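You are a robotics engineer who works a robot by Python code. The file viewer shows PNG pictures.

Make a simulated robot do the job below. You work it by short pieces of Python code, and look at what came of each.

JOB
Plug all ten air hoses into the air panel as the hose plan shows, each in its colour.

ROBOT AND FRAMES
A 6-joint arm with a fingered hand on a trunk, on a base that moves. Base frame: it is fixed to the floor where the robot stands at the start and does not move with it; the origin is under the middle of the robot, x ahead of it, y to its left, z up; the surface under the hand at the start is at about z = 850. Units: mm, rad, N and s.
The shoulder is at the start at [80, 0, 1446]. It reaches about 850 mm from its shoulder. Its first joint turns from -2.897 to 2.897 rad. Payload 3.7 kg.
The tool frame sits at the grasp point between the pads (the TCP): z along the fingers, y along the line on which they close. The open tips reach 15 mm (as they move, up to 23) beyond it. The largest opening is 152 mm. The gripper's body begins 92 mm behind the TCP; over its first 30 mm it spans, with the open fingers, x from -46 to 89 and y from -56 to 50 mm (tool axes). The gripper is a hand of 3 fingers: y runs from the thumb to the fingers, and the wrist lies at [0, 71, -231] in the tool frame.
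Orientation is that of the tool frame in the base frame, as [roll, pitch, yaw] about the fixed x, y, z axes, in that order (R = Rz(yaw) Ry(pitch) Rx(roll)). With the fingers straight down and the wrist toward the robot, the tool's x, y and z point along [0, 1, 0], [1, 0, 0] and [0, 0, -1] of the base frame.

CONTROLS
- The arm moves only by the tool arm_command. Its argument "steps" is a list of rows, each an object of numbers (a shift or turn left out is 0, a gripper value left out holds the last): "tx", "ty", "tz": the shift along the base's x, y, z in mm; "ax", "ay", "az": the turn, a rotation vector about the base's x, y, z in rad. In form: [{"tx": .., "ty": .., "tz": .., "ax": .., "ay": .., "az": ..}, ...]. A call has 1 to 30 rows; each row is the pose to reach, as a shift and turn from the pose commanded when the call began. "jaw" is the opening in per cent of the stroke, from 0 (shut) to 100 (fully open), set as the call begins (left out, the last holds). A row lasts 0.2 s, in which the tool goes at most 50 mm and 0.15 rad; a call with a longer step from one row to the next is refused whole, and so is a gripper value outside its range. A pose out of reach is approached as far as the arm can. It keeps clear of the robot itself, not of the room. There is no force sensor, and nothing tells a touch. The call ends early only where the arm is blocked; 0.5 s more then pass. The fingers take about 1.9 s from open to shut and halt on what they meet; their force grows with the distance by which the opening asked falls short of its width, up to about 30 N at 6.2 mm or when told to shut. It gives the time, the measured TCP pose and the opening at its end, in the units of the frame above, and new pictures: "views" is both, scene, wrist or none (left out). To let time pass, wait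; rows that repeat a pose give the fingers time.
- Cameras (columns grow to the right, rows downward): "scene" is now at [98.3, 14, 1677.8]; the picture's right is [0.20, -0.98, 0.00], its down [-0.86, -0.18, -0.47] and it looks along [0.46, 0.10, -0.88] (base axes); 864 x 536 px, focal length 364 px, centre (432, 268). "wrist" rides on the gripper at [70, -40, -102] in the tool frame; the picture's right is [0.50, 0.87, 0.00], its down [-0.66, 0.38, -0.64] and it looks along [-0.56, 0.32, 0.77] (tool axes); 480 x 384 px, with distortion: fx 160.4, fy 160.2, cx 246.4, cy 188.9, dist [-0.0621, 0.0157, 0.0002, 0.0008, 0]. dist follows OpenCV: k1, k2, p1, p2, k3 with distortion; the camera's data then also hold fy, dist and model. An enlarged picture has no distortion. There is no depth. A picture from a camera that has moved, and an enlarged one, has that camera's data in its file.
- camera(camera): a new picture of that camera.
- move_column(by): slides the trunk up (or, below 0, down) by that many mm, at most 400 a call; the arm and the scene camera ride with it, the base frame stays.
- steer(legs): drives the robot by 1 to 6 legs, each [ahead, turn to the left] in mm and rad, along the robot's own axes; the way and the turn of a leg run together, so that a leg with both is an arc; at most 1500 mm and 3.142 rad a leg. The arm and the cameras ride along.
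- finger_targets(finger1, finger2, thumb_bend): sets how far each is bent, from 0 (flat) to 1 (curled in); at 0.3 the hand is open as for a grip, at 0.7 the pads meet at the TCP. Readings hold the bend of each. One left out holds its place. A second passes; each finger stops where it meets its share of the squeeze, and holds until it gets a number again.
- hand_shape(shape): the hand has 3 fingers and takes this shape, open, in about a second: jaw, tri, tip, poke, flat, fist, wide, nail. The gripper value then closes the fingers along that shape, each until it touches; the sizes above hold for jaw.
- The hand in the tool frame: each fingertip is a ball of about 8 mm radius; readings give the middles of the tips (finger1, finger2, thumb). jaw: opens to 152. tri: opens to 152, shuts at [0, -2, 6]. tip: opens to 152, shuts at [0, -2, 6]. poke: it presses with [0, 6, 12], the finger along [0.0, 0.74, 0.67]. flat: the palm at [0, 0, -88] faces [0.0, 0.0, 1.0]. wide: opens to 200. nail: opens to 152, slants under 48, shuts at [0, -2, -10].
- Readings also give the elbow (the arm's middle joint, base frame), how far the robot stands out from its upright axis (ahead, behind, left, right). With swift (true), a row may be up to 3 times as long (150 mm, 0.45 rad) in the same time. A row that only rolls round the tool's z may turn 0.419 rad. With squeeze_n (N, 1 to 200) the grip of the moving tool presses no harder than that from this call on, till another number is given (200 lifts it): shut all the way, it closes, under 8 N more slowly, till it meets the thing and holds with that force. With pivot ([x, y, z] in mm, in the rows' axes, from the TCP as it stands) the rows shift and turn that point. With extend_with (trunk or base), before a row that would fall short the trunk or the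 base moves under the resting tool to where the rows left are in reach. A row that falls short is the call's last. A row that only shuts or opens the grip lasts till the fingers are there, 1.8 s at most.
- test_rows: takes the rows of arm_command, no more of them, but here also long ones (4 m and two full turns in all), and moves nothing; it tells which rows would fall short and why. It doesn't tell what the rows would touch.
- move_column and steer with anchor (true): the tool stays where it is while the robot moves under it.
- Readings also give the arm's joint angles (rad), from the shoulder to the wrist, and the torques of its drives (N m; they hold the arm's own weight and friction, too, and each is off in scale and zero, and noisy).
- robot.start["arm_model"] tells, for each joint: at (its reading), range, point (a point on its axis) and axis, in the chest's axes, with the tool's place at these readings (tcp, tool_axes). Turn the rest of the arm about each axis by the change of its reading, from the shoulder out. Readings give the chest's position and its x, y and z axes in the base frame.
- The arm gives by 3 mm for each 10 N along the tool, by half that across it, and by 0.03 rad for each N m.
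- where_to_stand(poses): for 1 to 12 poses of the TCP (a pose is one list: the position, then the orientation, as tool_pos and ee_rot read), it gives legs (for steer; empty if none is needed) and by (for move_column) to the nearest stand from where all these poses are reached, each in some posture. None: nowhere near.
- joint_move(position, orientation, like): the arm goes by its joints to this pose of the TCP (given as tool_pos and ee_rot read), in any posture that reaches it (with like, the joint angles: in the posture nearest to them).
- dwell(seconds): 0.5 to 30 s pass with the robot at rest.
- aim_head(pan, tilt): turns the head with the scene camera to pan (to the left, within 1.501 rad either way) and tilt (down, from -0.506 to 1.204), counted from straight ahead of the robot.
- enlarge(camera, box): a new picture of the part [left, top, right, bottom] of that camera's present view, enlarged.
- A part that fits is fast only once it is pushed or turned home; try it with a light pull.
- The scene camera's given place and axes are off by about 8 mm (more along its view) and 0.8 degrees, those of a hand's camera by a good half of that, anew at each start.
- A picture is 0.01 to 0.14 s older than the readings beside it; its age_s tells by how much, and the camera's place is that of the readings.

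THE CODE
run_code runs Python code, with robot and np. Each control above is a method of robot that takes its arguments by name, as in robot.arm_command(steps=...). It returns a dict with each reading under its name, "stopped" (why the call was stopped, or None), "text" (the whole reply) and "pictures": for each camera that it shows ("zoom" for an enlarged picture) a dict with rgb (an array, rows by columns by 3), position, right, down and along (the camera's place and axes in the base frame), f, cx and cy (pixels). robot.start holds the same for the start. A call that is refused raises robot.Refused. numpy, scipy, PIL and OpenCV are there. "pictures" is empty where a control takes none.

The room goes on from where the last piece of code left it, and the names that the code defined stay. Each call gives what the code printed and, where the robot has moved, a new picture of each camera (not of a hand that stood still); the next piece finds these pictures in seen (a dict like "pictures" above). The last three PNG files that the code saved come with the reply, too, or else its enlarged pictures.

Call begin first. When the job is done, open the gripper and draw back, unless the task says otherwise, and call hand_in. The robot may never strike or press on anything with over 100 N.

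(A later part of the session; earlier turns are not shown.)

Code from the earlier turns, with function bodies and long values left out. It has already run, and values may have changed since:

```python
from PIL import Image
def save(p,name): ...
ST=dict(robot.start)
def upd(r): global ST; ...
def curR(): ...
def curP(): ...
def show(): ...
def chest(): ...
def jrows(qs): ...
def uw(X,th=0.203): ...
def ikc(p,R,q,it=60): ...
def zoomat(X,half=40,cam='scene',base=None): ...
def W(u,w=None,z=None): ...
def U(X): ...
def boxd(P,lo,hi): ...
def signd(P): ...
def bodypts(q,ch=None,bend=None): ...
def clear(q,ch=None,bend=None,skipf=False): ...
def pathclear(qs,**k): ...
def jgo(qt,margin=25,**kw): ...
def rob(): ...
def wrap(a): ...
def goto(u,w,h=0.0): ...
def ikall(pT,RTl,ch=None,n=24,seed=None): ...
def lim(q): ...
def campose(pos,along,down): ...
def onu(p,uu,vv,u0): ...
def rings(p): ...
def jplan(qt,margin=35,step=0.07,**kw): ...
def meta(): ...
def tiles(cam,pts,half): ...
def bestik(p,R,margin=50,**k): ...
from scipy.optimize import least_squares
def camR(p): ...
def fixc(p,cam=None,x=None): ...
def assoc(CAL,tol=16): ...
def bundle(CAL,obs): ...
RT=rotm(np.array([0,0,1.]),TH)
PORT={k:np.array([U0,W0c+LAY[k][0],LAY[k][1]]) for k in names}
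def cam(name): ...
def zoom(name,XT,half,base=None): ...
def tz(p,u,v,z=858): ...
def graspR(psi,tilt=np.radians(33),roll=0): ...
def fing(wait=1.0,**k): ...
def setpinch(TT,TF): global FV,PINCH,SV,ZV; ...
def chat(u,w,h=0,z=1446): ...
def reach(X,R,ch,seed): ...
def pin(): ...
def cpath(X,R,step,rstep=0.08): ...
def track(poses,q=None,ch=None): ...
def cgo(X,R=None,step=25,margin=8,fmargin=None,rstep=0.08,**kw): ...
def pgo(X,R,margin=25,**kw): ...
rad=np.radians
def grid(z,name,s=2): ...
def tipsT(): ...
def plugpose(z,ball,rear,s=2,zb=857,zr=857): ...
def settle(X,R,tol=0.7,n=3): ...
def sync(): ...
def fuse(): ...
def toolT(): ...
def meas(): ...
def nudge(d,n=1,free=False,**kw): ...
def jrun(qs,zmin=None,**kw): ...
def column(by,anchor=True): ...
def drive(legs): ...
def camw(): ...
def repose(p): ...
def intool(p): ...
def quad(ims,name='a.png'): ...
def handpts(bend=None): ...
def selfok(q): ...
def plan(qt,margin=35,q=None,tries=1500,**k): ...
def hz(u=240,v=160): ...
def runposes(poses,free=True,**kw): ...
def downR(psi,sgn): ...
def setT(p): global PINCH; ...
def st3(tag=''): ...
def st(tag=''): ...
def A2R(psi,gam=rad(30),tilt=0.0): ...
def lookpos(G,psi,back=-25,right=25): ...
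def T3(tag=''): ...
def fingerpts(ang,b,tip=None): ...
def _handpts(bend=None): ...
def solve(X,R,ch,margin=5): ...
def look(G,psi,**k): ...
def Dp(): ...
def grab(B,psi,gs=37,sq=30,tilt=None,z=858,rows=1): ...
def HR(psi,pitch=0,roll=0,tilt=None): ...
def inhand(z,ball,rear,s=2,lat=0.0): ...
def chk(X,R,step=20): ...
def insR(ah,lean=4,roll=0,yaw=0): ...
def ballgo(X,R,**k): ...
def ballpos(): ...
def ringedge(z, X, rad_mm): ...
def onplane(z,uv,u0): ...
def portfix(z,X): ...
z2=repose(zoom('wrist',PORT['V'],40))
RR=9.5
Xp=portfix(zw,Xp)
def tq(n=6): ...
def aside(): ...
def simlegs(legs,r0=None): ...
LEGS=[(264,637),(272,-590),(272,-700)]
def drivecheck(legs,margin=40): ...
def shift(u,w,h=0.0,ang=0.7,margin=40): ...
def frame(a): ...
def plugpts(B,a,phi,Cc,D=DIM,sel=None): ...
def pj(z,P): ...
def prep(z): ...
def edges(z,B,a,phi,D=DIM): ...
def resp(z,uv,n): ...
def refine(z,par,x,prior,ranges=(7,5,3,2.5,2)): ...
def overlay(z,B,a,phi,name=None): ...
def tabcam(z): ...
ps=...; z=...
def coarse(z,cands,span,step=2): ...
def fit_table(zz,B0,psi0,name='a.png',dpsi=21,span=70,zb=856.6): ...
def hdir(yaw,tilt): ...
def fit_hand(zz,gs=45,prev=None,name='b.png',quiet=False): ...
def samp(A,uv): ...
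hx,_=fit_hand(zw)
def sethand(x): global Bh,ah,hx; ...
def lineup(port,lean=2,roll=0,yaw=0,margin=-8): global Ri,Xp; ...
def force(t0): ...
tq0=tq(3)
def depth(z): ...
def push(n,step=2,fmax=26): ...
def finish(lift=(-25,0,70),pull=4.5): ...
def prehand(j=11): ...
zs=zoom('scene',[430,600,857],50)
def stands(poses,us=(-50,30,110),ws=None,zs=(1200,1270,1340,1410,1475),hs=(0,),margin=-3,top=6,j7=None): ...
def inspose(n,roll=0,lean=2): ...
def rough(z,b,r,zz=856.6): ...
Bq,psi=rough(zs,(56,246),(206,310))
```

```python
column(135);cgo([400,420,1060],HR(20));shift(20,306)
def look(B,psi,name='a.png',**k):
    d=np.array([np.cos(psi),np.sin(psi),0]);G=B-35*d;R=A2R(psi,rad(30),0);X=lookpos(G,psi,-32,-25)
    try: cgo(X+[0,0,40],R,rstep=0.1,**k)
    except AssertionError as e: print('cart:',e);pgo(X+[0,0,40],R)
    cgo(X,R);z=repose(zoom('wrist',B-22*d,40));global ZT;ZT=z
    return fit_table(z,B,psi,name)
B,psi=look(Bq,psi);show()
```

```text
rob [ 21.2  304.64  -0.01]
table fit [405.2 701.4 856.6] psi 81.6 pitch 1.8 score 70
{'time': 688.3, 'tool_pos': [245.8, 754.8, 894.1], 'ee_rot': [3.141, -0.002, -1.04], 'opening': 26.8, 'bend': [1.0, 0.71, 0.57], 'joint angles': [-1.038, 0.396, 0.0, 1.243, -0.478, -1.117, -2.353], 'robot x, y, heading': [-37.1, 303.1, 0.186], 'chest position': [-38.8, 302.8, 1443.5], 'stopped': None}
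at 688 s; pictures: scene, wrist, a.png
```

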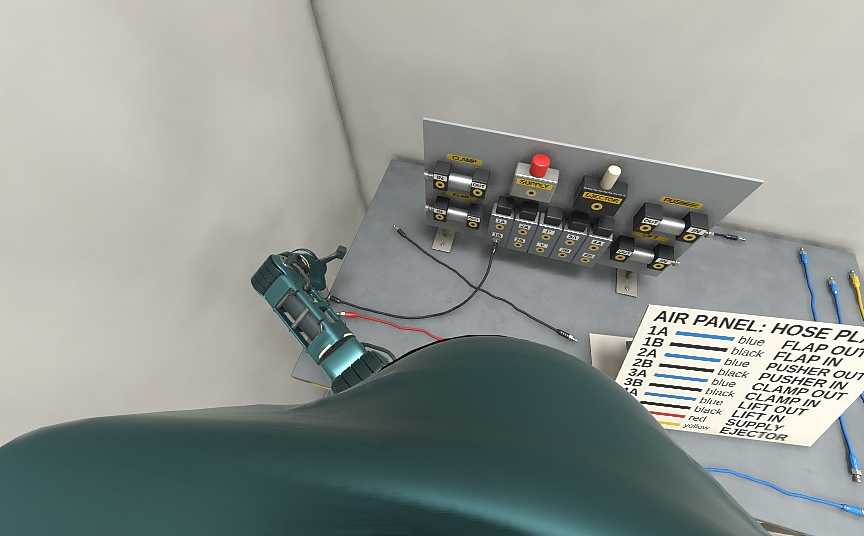

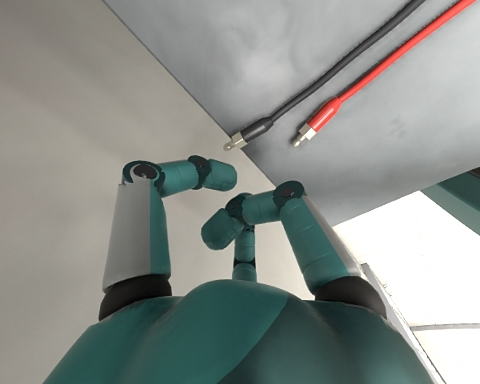

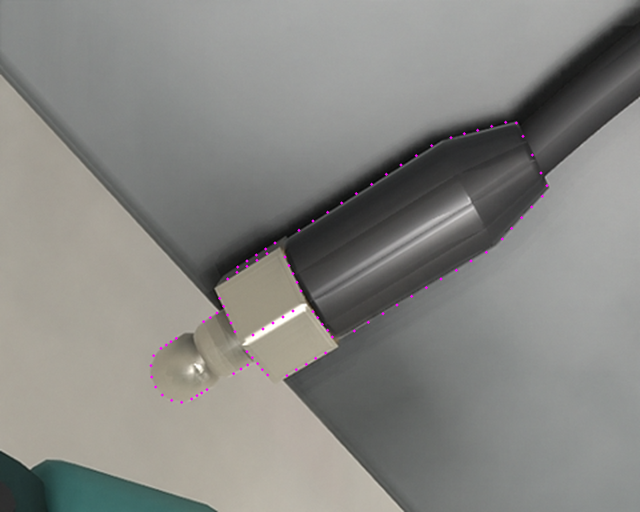

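```python
w=repose(cam('wrist'));print(tz(w,297,144,856.6),tz(w,339,101,856.6))
def grab(B,psi,gs=46,sq=15,z=858,up=14,gam=30):
    d=np.array([np.cos(psi),np.sin(psi),0]);G=B-gs*d;G[2]=z;Rg=A2R(psi,rad(gam),0)
    cgo(G+[0,0,25],Rg);cgo(G+[0,0,4],Rg,step=7,fmargin=-8);nudge([0,0,-4.5],2);ims=[hz(218,192)['rgb']]
    upd(robot.arm_command(steps=[{'tz':0.01}],jaw=0,squeeze_n=sq));T3(Dp())
    upd(robot.finger_targets(finger1=1.0))
    nudge([0,0,up],2)
    for i in range(4):
        fing(finger1=1.0,wait=0)
        if ST['bend'][0]>0.98: break
    T3(Dp());ims.append(hz(218,192)['rgb']);quad(ims)
grab(B,psi)
```

```text
[365.345 648.071 856.6  ] [376.874 602.826 856.6  ]
22.9 691.7 4.6 [0.83, 0.72, 0.6] [[-6.0, -3.1, -19.7], [-12.2, 6.5, -10.4], [-0.1, -13.0, -10.2]]
18.6 695.2 25.2 [1.0, 0.74, 0.94] [[-19.1, -10.6, -47.1], [-9.8, 5.8, -10.7], [0.1, -9.9, -12.0]]
at 695 s; pictures: scene, wrist, a.png
```

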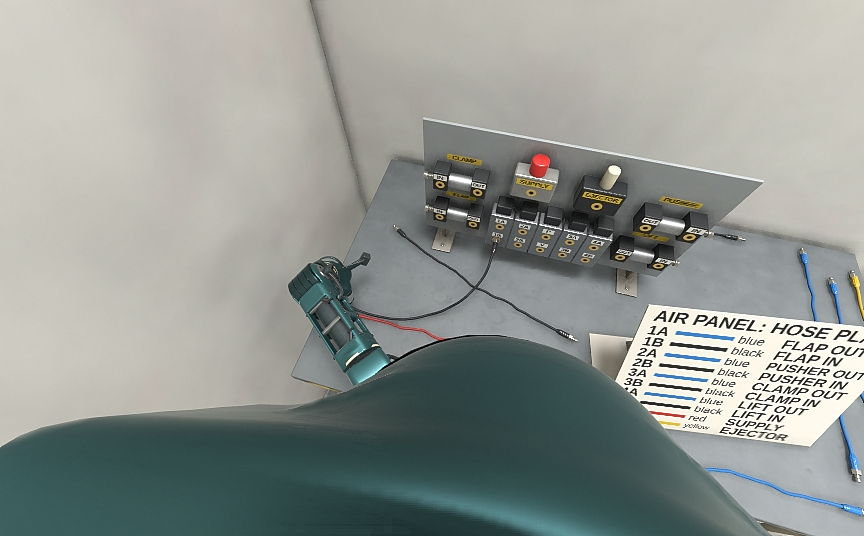

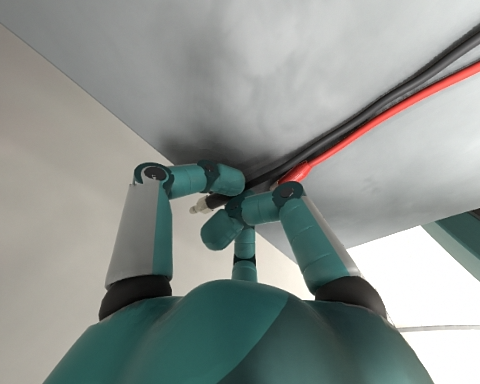

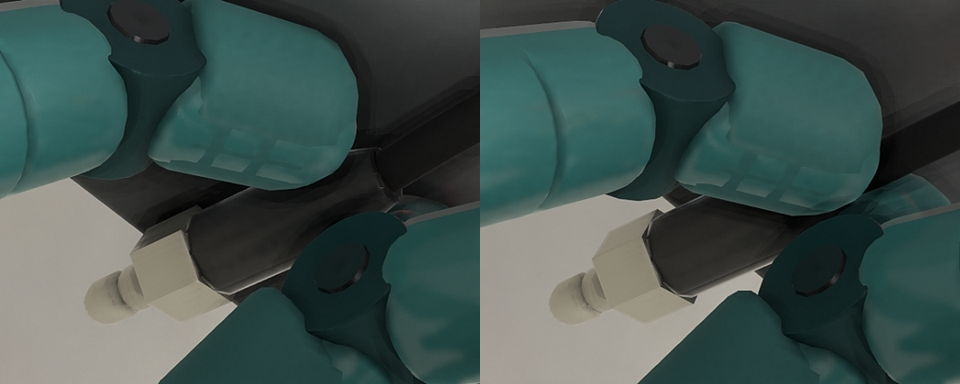

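```python
cgo([410,620,940],HR(70),step=15,fmargin=0);cgo([470,530,990],HR(30),step=15);cgo([500,470,998],HR(0,2),step=15)
x,s=fit_hand(hz(218,192),gs=49);sethand(x)
lineup('FLAP IN');tq0=tq(3);save(hz(205,200),'a.png')
```

```text
hand fit [-48.  -27.2  -7.6] yaw 30.7 tilt -2.5 gs 49.7 off [-0.4  0.2  5.9] score 52
ring [617.1 459.8 993.9] 45 0.01
hand fit [-47.1 -27.6  -8.6] yaw 31.1 tilt -2.7 gs 49.2 off [-0.2 -0.1  5. ] score 49
ring [617.2 460.2 993.4] 63 0.16
at 706 s; pictures: scene, wrist, b.png, a.png
```

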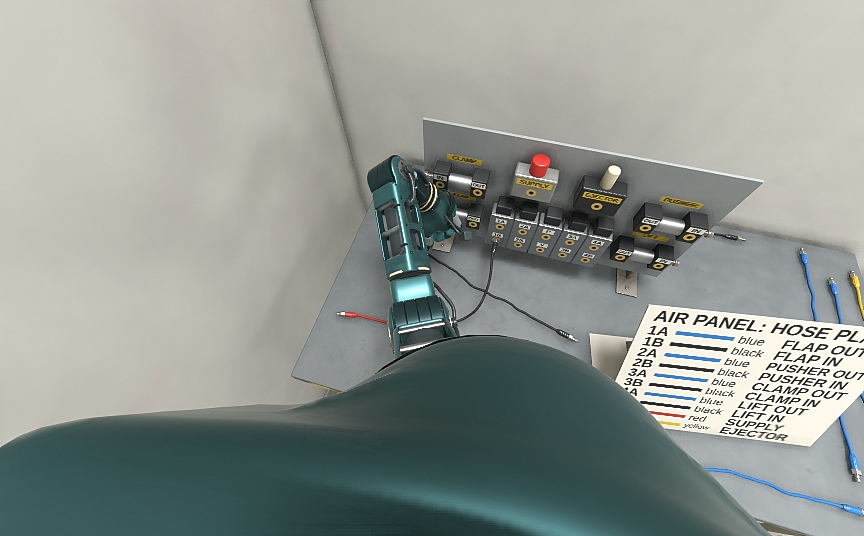

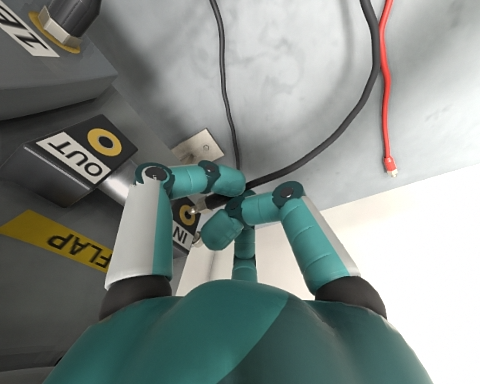

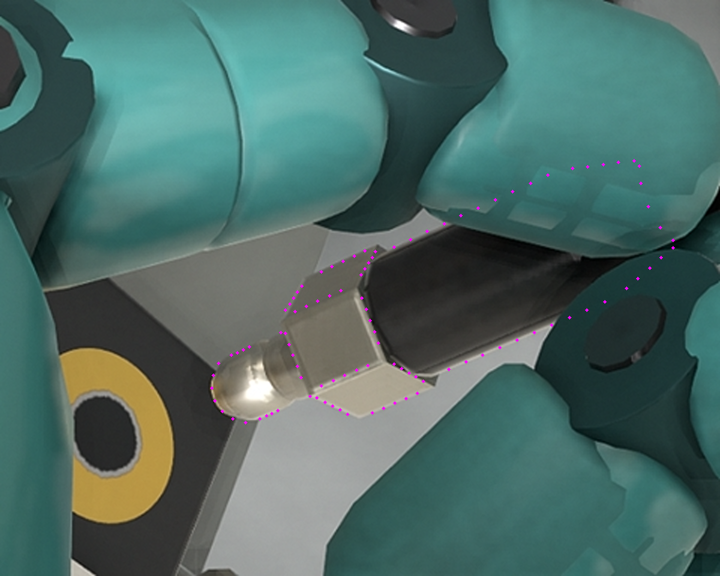

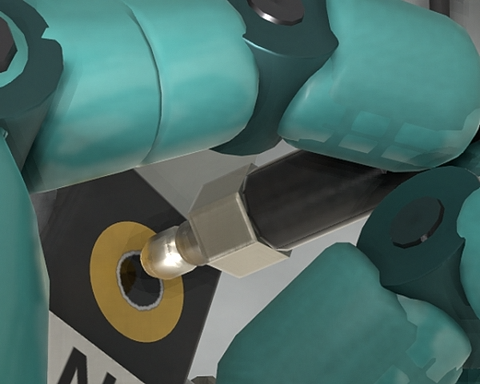

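```python
def portfix(z,X,quiet=False,pw=0.01):
    X=np.array(X,float);best=None
    starts=[X]+[c for c in (onplane(z,np.array([r[:2]]),X[0])[0] for r in rings(z)) if np.linalg.norm(c-X)<14]
    starts+=[X+[0,a,b] for a,b in ((4,0),(-4,0),(0,4),(0,-4))]
    for k,X0 in enumerate(starts):
        Y=X0.copy();n=0
        for it in range(2):
            e=ringedge(z,Y,RR)
            if len(e)<14: n=0;break
            f=lambda x:np.r_[np.linalg.norm(onplane(z,e,x[0])[:,1:]-x[1:],axis=1)-RR,(x-X)*pw]
            for sc in (0.5,0.15,0.04): Y=least_squares(f,Y,loss='cauchy',f_scale=sc).x
            n=int((np.abs(f(Y)[:-3])<0.06).sum())
        if n and (best is None or n>best[0]): best=(n,Y)
        if best and best[0]>=40: break
    if best is None or best[0]<16:
        if not quiet: print('no ring',best)
        return None
    if not quiet: print('ring',best[1].round(1),best[0])
    return best[1]
def servo(gap=8,tol=0.45,n=5):
    global Xp
    for i in range(n):
        z=hz(205,200);X=portfix(z,Xp,True)
        if X is None: print('no ring');return False
        Xp=X;e=Xp+[-gap,0,0]-ballpos();print('servo err',e.round(1))
        if np.hypot(e[1],e[2])<tol and abs(e[0])<1.5: return True
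        if i<n-1: nudge(e*[1,0.8,0.8])
    return np.hypot(e[1],e[2])<1
ok=servo();save(hz(205,200),'a.png')
```

```text
servo err [-1.4  1.5  1.3]
servo err [-0.2  0.7 -0.1]
servo err [-0.4 -0.1  0.4]
at 707 s; pictures: scene, wrist, a.png
```

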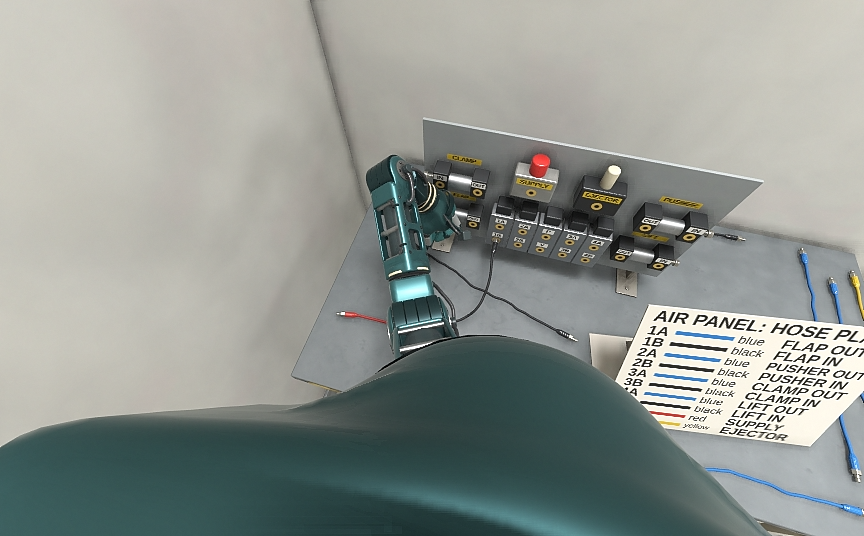

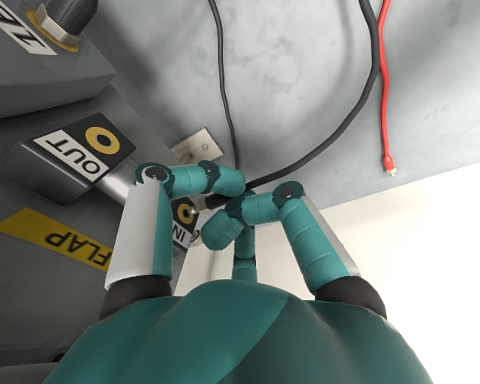

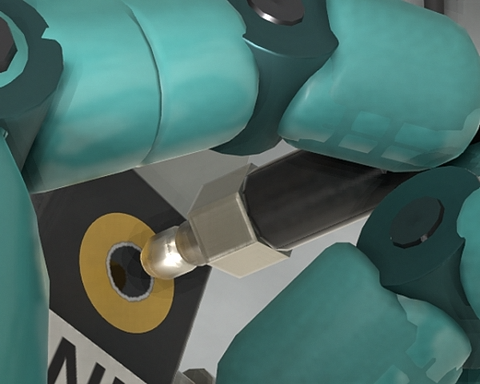

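```python
import inspect
ims=push(9);quad(ims[-6:])
```

```text
cmd [-5.6  0.1 -0.4] real (array([-6.6,  0.4,  0.1]), 63) F [ 1. -0. -0.] D 18.6 [[-9.8, 5.8, -10.7], [0.1, -9.9, -12.0]]
cmd [-3.6  0.1 -0.4] real (array([-4.5,  0.8,  0.9]), 65) F [ 0. -0.  0.] D 18.6 [[-9.8, 5.8, -10.7], [0.1, -9.9, -12.0]]
cmd [-1.6  0.1 -0.4] real (array([-1.6,  0.1,  0.8]), 64) F [0. 0. 0.] D 18.6 [[-9.8, 5.8, -10.7], [0.1, -9.9, -12.0]]
cmd [ 0.4  0.1 -0.4] real (array([-0.5, -0.3,  0.2]), 63) F [ 3. -0.  0.] D 18.6 [[-9.8, 5.8, -10.7], [0.1, -9.9, -12.0]]
cmd [ 2.4  0.1 -0.4] real (array([ 0.2, -0.2,  0.5]), 62) F [5. 1. 0.] D 17.4 [[-9.8, 5.8, -10.7], [-0.3, -8.6, -12.6]]
cmd [ 4.4  0.1 -0.4] real (array([0.9, 0. , 0.1]), 62) F [6. 1. 1.] D 17.4 [[-9.8, 5.8, -10.7], [-0.3, -8.6, -12.6]]
cmd [ 6.4  0.1 -0.4] real (array([3. , 0.2, 0.3]), 59) F [ 7.  0. -1.] D 17.4 [[-9.8, 5.8, -10.7], [-0.3, -8.6, -12.6]]
cmd [ 8.4  0.1 -0.4] real (array([ 3.1,  0.3, -0.1]), 58) F [ 9.  0. -1.] D 17.4 [[-9.8, 5.8, -10.7], [-0.3, -8.6, -12.6]]
cmd [10.4  0.1 -0.4] real (array([ 3.3,  0.5, -0.9]), 58) F [11.  1.  0.] D 17.4 [[-9.8, 5.8, -10.7], [-0.3, -8.6, -12.6]]
at 712 s; pictures: scene, wrist, a.png
```

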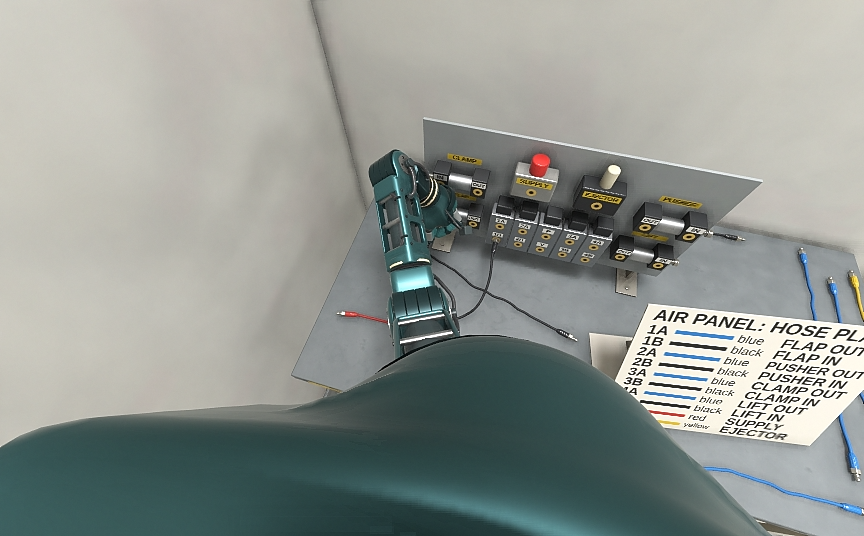

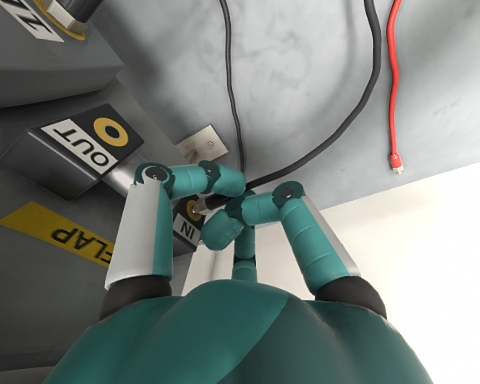

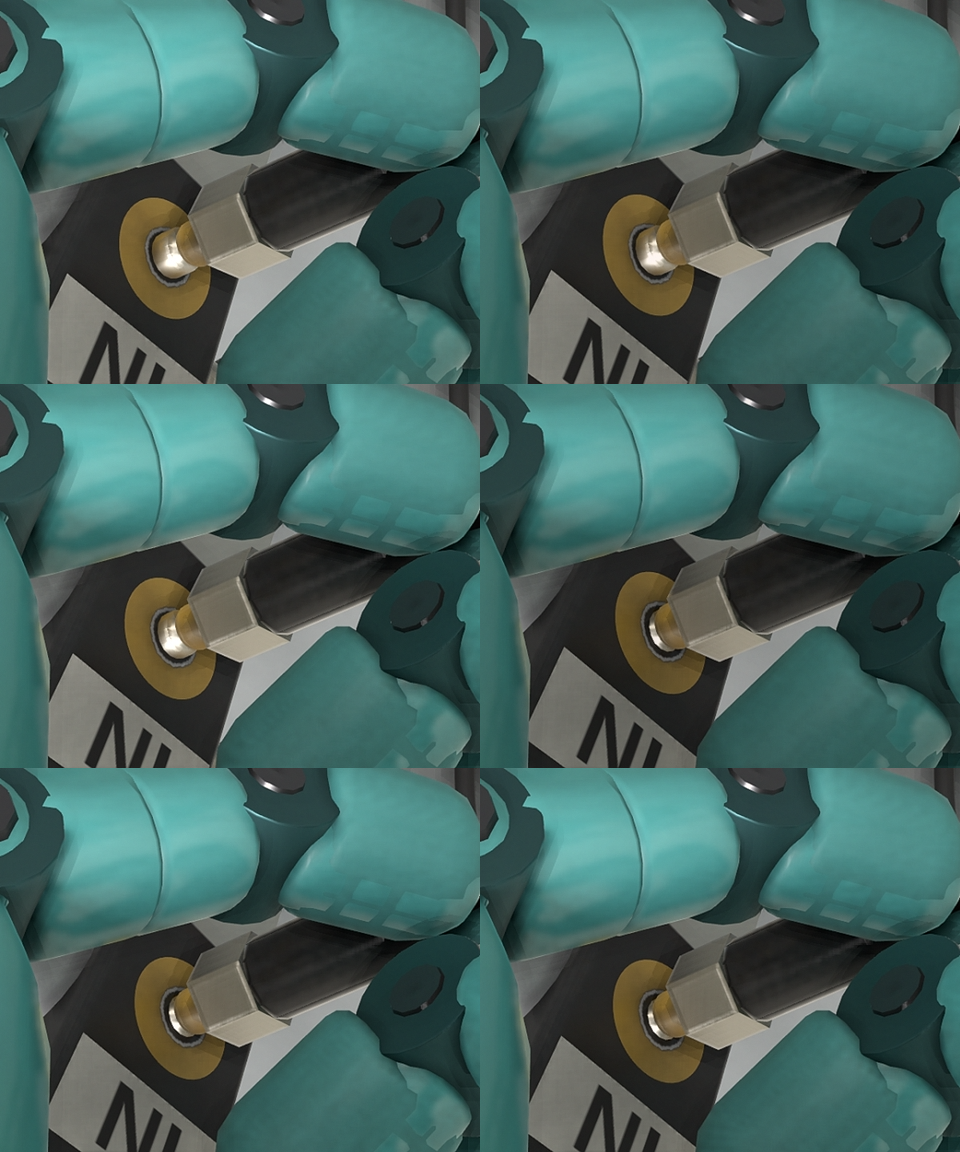

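```python
ims=push(6);quad(ims[-6:])
```

```text
cmd [12.4  0.1 -0.4] real (array([ 3.5,  0.7, -1.1]), 56) F [15.  0.  1.] D 17.4 [[-9.8, 5.8, -10.7], [-0.3, -8.6, -12.6]]
cmd [14.4  0.1 -0.4] real (array([ 3.7,  0.3, -1.7]), 55) F [20.  0.  1.] D 17.4 [[-9.8, 5.8, -10.7], [-0.3, -8.6, -12.6]]
cmd [16.4  0.1 -0.4] real (array([ 3.8, -0. , -2. ]), 52) F [23. -1. -0.] D 17.4 [[-9.8, 5.8, -10.7], [-0.3, -8.6, -12.6]]
cmd [18.4  0.1 -0.4] real (array([ 4.1, -0.1, -2.4]), 44) F [27. -0.  0.] D 17.4 [[-9.8, 5.8, -10.7], [-0.3, -8.6, -12.6]]
at 714 s; pictures: scene, wrist, a.png
```

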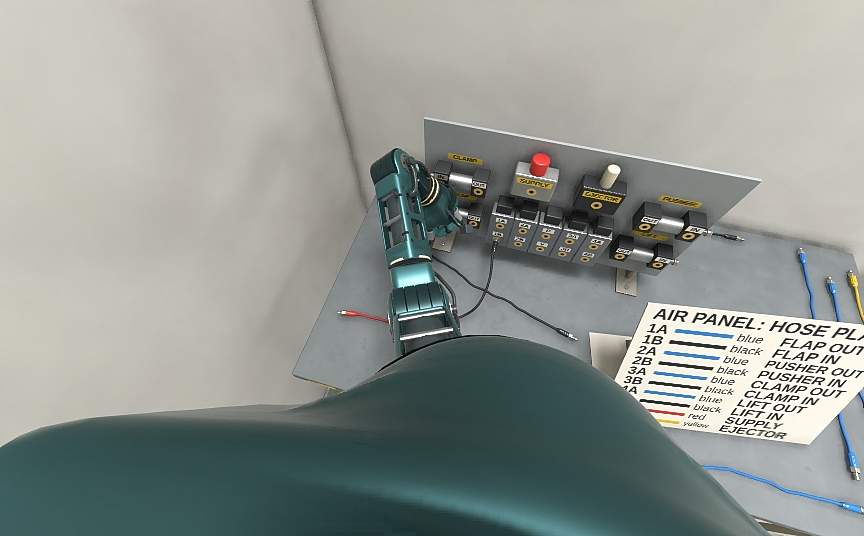

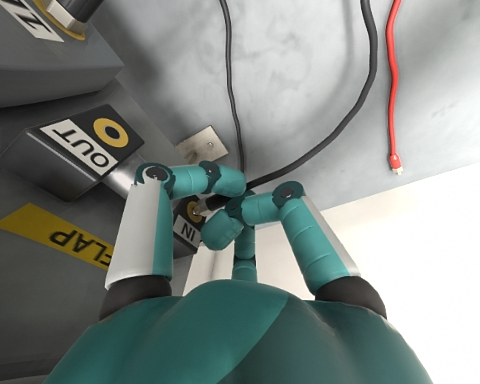

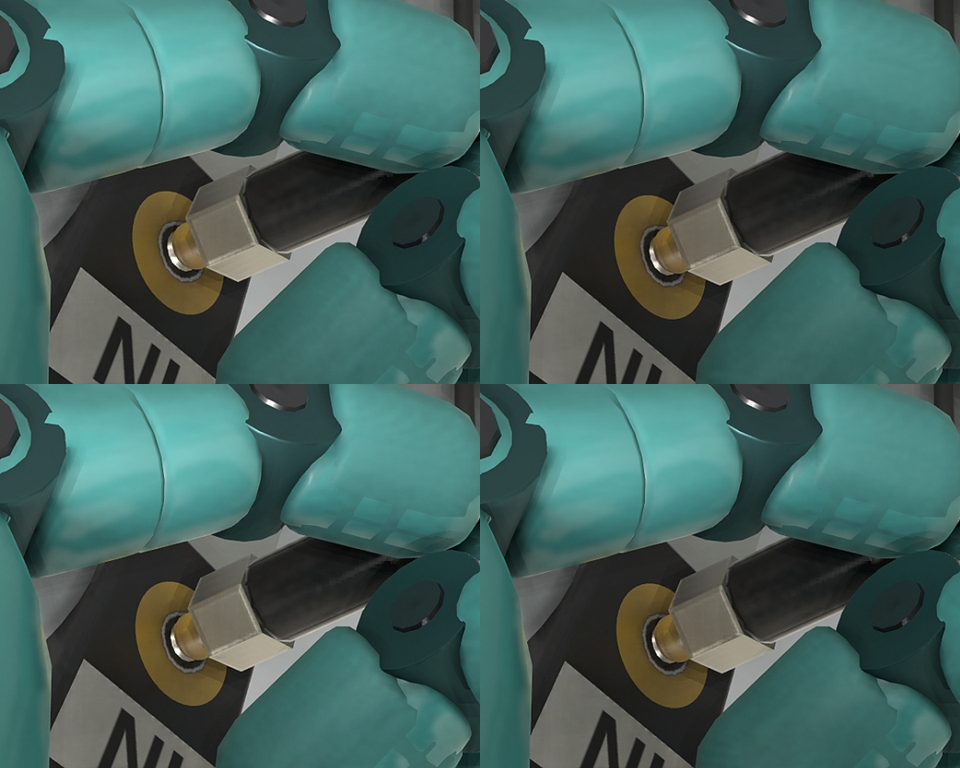

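```python
ims=push(2,fmax=31);quad(ims[-6:])
```

```text
cmd [20.4  0.1 -0.4] real (array([ 4.7,  0.4, -2.9]), 38) F [31. -0.  1.] D 17.4 [[-9.8, 5.8, -10.7], [-0.3, -8.6, -12.6]]
cmd [22.4  0.1 -0.4] real (array([ 5.1,  0.3, -3. ]), 22) F [33. -0.  1.] D 17.4 [[-9.8, 5.8, -10.7], [-0.3, -8.6, -12.6]]
at 715 s; pictures: scene, wrist, a.png
```

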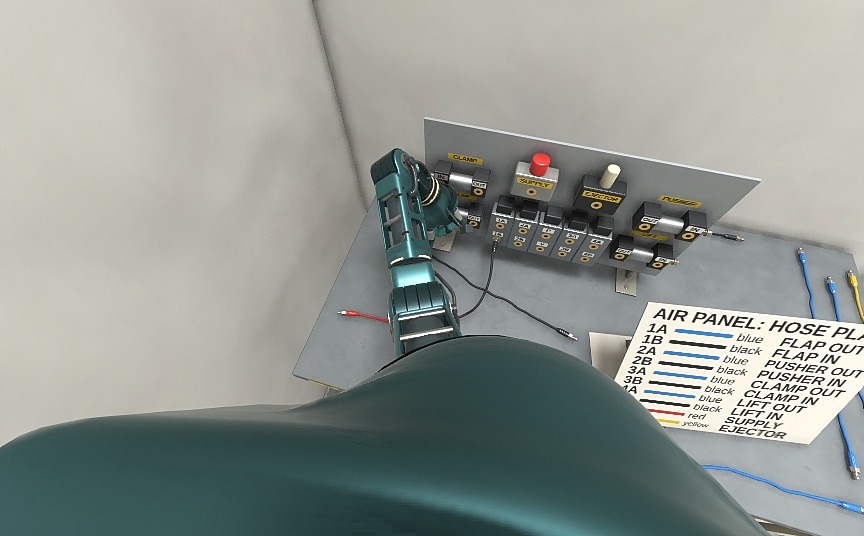

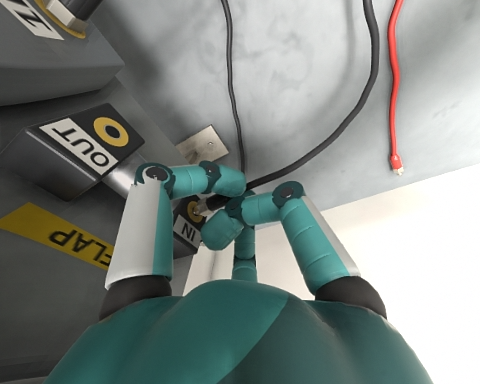

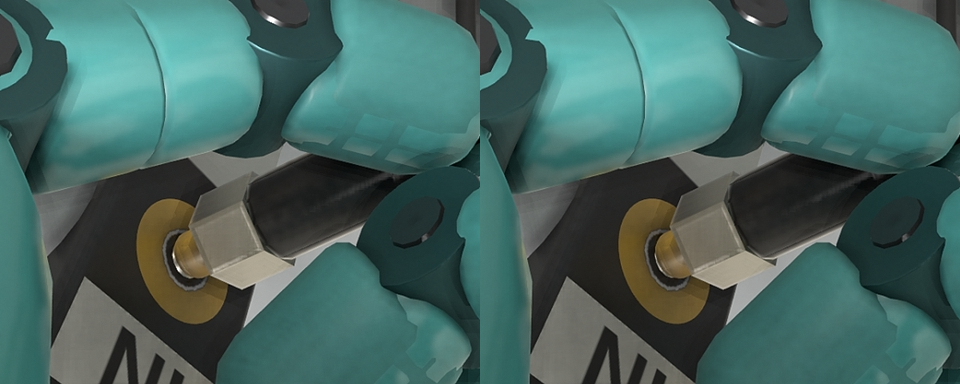

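```python
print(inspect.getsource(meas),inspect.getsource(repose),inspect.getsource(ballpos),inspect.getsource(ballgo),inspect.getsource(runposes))
from scipy.spatial.transform import Rotation as Rot
def state():
    z=hz(205,200);p,R=toolT();pm,Rm=meas()
    print('meas-cmd',(pm-p).round(1),np.degrees(Rot.from_matrix(Rm@R.T).as_rotvec()).round(1),'F',force(tq0).round(0),'real',depth(z))
    x,s=fit_hand(z,prev=hx);a=R@hdir(x[3],x[4]);print('axis(cmd frame) yaw,pitch',np.degrees([np.arctan2(a[1],a[0]),np.arcsin(a[2])]).round(1))
    return z
z=state();print(hx[:3].round(1),np.degrees(hx[3:]).round(1))
nudge([-8,0,0],4);z2=state();quad([z['rgb'],z2['rgb']])
```

```text
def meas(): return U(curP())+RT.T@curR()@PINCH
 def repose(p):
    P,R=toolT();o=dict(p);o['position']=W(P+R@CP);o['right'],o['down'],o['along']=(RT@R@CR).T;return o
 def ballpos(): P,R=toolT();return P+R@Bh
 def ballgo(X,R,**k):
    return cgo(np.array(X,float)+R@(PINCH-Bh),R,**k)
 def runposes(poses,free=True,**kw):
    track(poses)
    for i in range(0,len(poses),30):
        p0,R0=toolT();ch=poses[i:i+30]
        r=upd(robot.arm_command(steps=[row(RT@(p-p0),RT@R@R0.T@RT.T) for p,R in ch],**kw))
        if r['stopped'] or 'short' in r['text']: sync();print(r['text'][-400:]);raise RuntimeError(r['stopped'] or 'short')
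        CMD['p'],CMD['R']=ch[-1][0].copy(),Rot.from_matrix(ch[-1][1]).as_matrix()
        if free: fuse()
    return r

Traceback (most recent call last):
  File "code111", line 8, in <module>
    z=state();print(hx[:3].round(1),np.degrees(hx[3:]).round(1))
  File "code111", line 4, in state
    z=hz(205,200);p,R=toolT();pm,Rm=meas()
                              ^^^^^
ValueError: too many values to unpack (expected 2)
at 715 s; pictures: 895_zoom.png
```

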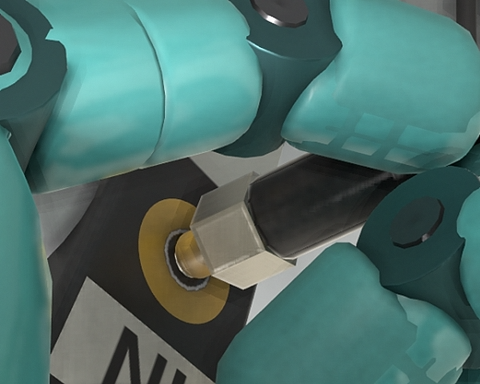

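```python
def state():
    z=hz(205,200);p,R=toolT();pm=U(curP());Rm=RT.T@curR()
    print('meas-cmd',(pm-p).round(1),np.degrees(Rot.from_matrix(Rm@R.T).as_rotvec()).round(1),'F',force(tq0).round(0),'real',depth(z))
    x,s=fit_hand(z,prev=hx);a=R@hdir(x[3],x[4]);print('axis(cmd frame) yaw,pitch',np.degrees([np.arctan2(a[1],a[0]),np.arcsin(a[2])]).round(1))
    return z
z=state();print(hx[:3].round(1),np.degrees(hx[3:]).round(1))
nudge([-8,0,0],4);z2=state();quad([z['rgb'],z2['rgb']])
```

```text
meas-cmd [-15.8  -0.1  -4.1] [-0.5  0.9  0.1] F [33. -0.  1.] real (array([ 5. ,  0.3, -2.9]), 21)
hand fit [-44.6 -27.7 -12.8] yaw 33.2 tilt -5.9 gs 47.4 off [-0.2 -0.4  3.7] score 38
axis(cmd frame) yaw,pitch [-2.1  7.9]
[-47.1 -27.6  -8.6] [31.1 -2.7 43.1]
meas-cmd [-7.8 -0.6 -1.8] [-0.3  0.4 -0.1] F [17.  0.  1.] real (array([ 4.7,  0.6, -0.3]), 53)
hand fit [-45.7 -27.9  -9.6] yaw 32.8 tilt -3.1 gs 48.4 off [-0.1 -0.4  4.6] score 46
axis(cmd frame) yaw,pitch [-1.6  5.1]
at 716 s; pictures: scene, wrist, b.png, a.png
```

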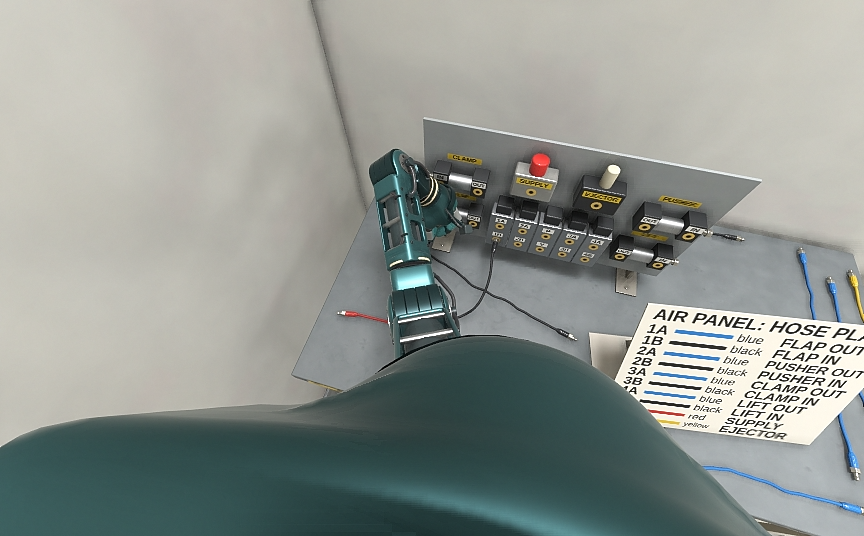

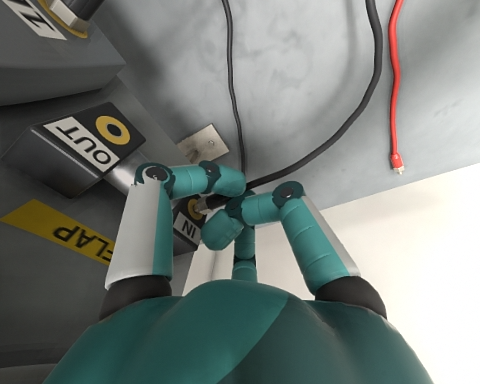

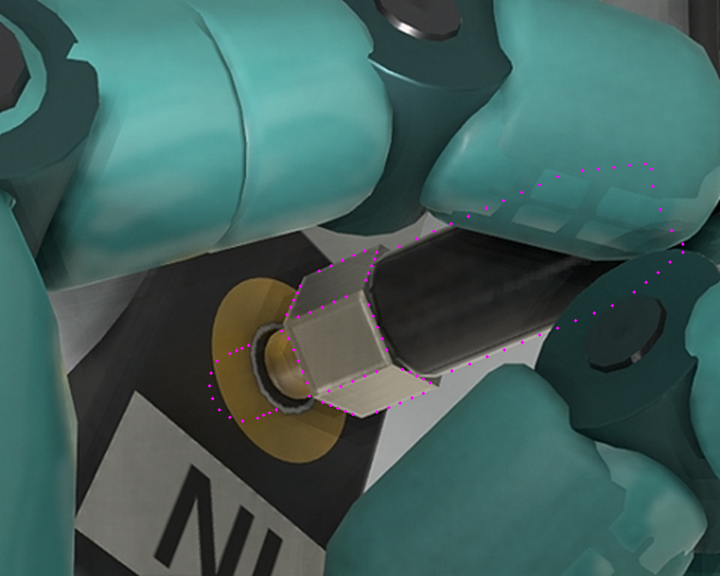

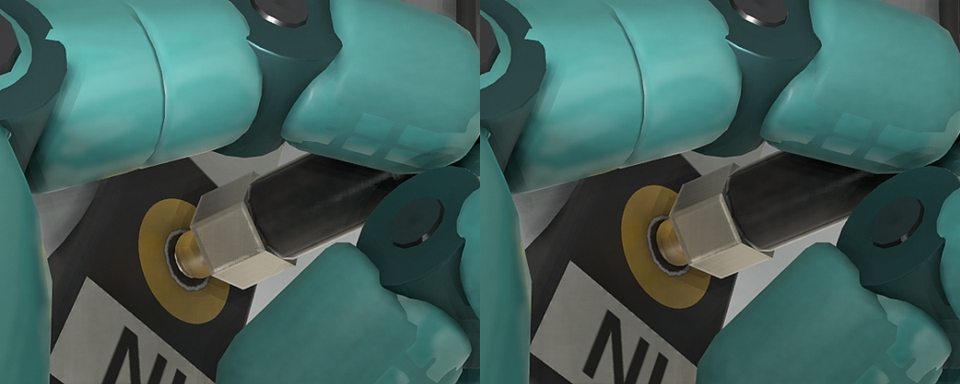

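```python
def push2(n,step=2,fmax=30,tgt=(0,0),home=9.0,k=0.7):
    ims=[];z=hz(205,200);r=depth(z)
    for i in range(n):
        c=np.zeros(2) if r is None or r[1]<18 else np.clip(k*(np.array(tgt)-r[0][1:]),-1.5,1.5)
        nudge([step,c[0],c[1]]);z=hz(205,200);ims.append(z['rgb']);F=force(tq0);r=depth(z)
        print('cmd',(ballpos()-Xp).round(1),'real',r,'F',F.round(0),'D',Dp())
        if np.linalg.norm(F)>fmax: break
    return ims
nudge([0,-0.8,3.2],3);z=state()
```

```text
meas-cmd [-6.4  0.6 -2.1] [-0.2  0.4 -0.1] F [17. -0.  0.] real (array([ 5.9, -0.1,  1.6]), 44)
hand fit [-46.5 -27.5  -7.9] yaw 32.1 tilt -1.8 gs 48.8 off [-0.1 -0.2  5.3] score 44
axis(cmd frame) yaw,pitch [-0.9  3.8]
at 717 s; pictures: scene, wrist, b.png
```

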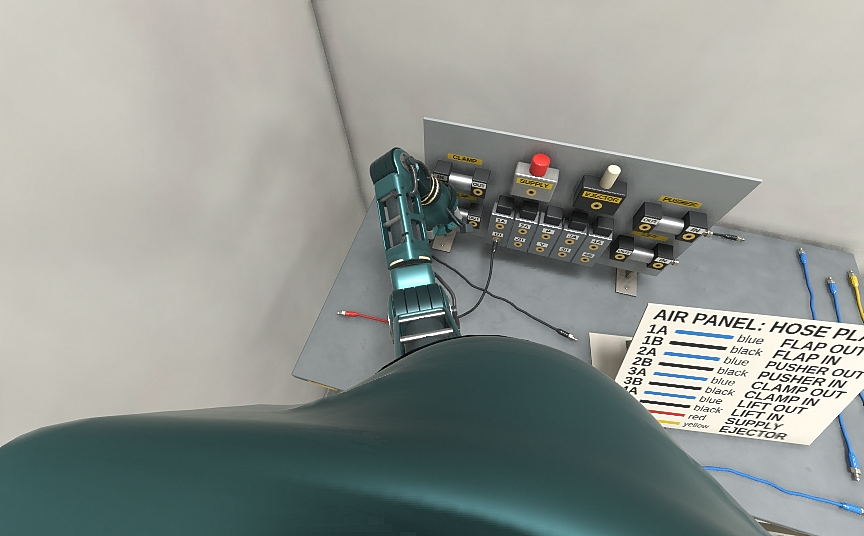

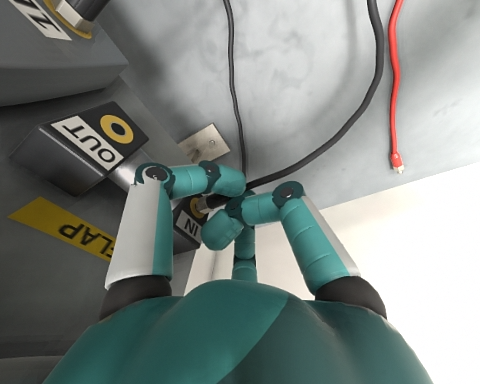

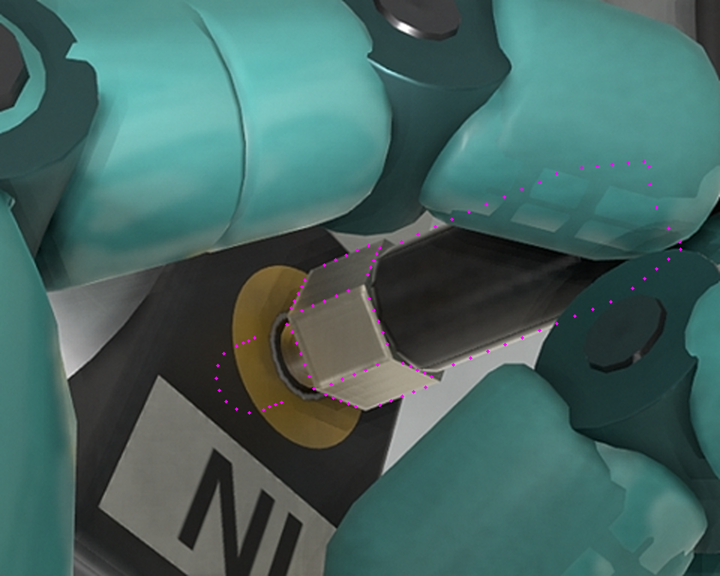

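```python
ims=push2(5,tgt=(-0.4,3.5),fmax=27);quad(ims[-6:])
```

```text
cmd [16.4 -0.9  4.2] real (array([ 9. , -0.2,  2.9]), 40) F [16.  1.  2.] D 17.4
cmd [18.4 -1.1  4.6] real (array([10.1,  0. ,  2.8]), 38) F [16. -1.  2.] D 17.4
cmd [20.4 -1.4  5.1] real (array([ 9.9, -0.5,  3.3]), 37) F [20. -0.  3.] D 17.4
cmd [22.4 -1.3  5.2] real (array([10. , -0.5,  3.3]), 36) F [23. -2.  3.] D 17.4
cmd [24.4 -1.2  5.4] real (array([ 9.8, -1. ,  3.5]), 30) F [25. -1.  3.] D 17.4
at 719 s; pictures: scene, wrist, a.png
```

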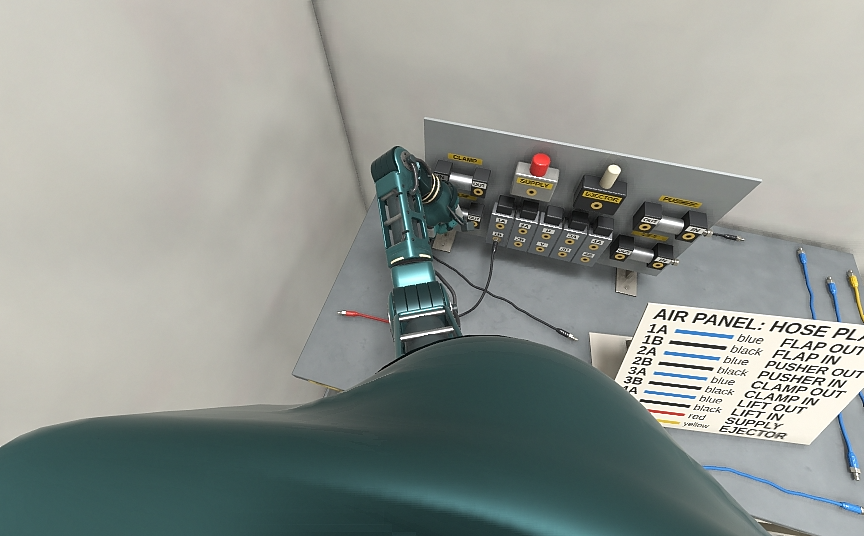

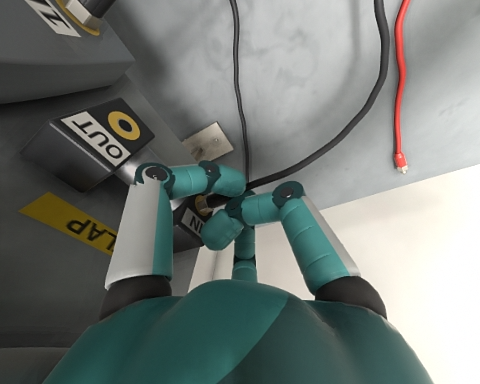

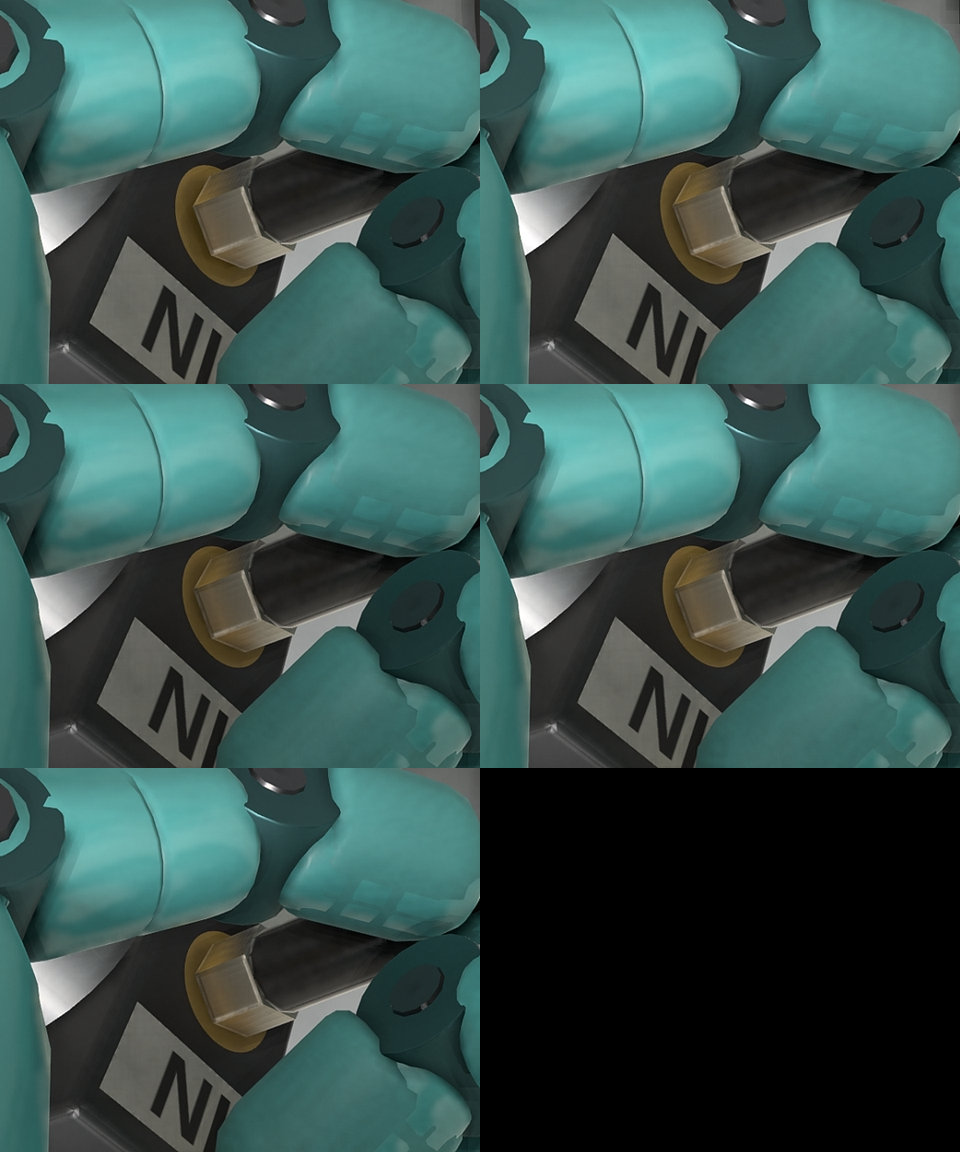

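```python
def finish(lift=(-25,0,70),pull=4.5,tgt=None,side=0):
    e=ballpos()-Xp;t=e[1:] if tgt is None else np.array(tgt,float)
    nudge(np.r_[10,t]-e,4);z0=hz(205,200);print('neutral',depth(z0),force(tq0).round(0))
    nudge([-pull,0,0],3);z1=hz(205,200);print('pull',depth(z1),force(tq0).round(0),Dp())
    nudge([pull,0,0],2)
    fing(finger2=0.6,thumb_bend=0.57);T3(Dp());z2=hz(205,200)
    nudge([-4,0,0]);nudge([0,0,30],3);nudge(np.array(lift)-[0,0,30],3,free=True)
    z3=zoom('wrist',Xp-[15,0,0],40);quad([z0['rgb'],z1['rgb'],z2['rgb'],z3['rgb']])
finish(tgt=(-0.5,3))
```

```text
neutral (array([10.4, -0.2,  3. ]), 39) [ 2. -2.  1.]
pull (array([ 8.9, -0.2,  4. ]), 40) [-5.  0. -0.] 17.8
43.0 724.5 37.0 [1.0, 0.64, 0.57] [[-19.1, -10.6, -47.1], [-20.3, 11.5, 3.2], [0.9, -25.6, -1.8]]
at 727 s; pictures: scene, wrist, a.png
```

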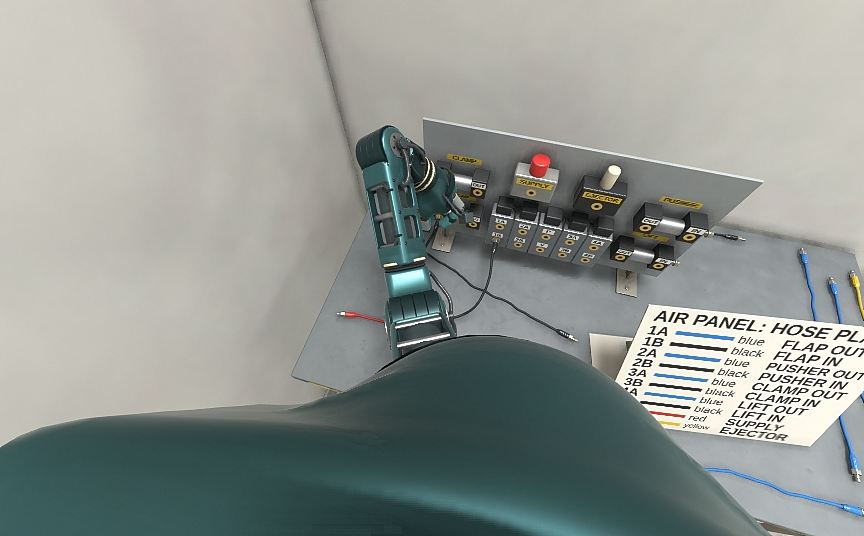

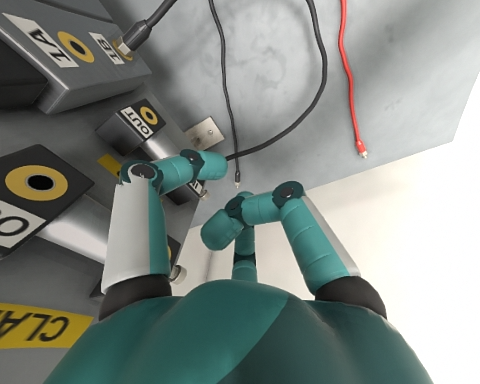

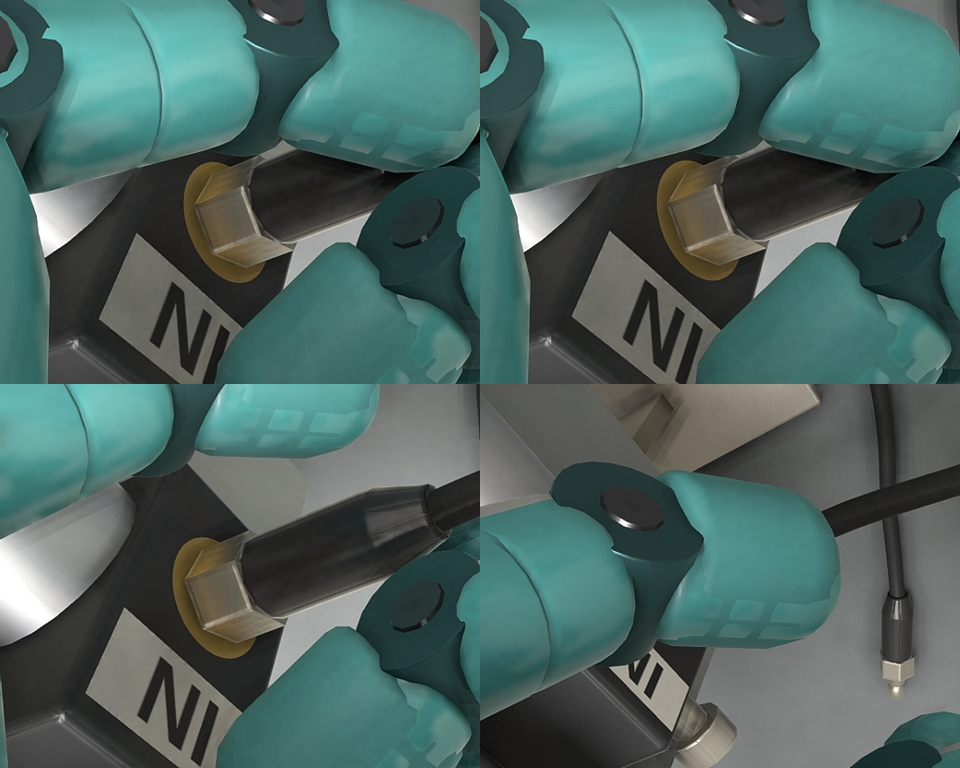

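```python
p,R=toolT();cgo(pin()+[-100,0,60]);prehand();aside()
r=upd(robot.aim_head(pan=0.0,tilt=1.0));print(rob(),chest()[0])
ps=cam('scene');Image.fromarray(ps['rgb']).resize((1728,1072),Image.LANCZOS).save('a.png')
import datetime;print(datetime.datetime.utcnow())
```

```text
Traceback (most recent call last):
  File "code116", line 1, in <module>
    p,R=toolT();cgo(pin()+[-100,0,60]);prehand();aside()
                    ~~~~~^~~~~~~~~~~~
TypeError: can only concatenate tuple (not "list") to tuple
at 727 s; pictures: none, as the robot has not moved
```

```python
cgo(pin()[0]+[-100,0,60]);prehand();aside()
r=upd(robot.aim_head(pan=0.0,tilt=1.0));print(rob(),chest()[0])
ps=cam('scene');Image.fromarray(ps['rgb']).resize((1728,1072),Image.LANCZOS).save('a.png')
import datetime;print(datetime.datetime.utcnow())
```

```text
Traceback (most recent call last):
  File "code118", line 1, in <module>
    cgo(pin()[0]+[-100,0,60]);prehand();aside()
    ~~~^^^^^^^^^^^^^^^^^^^^^^
  File "code30", line 26, in cgo
    poses=cpath(X,R,step,rstep);qs=track(poses)
                                   ~~~~~^^^^^^^
  File "code30", line 14, in track
    assert e<1.0,('unreachable',p.round(),q2.round(2),e)
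           ^^^^^
AssertionError: ('unreachable', array([ 503.,  460., 1081.]), array([-0.55,  0.52,  0.  ,  1.77, -0.85, -2.01, -2.06]), np.float64(22.04469188463754))
at 727 s; pictures: none, as the robot has not moved
```

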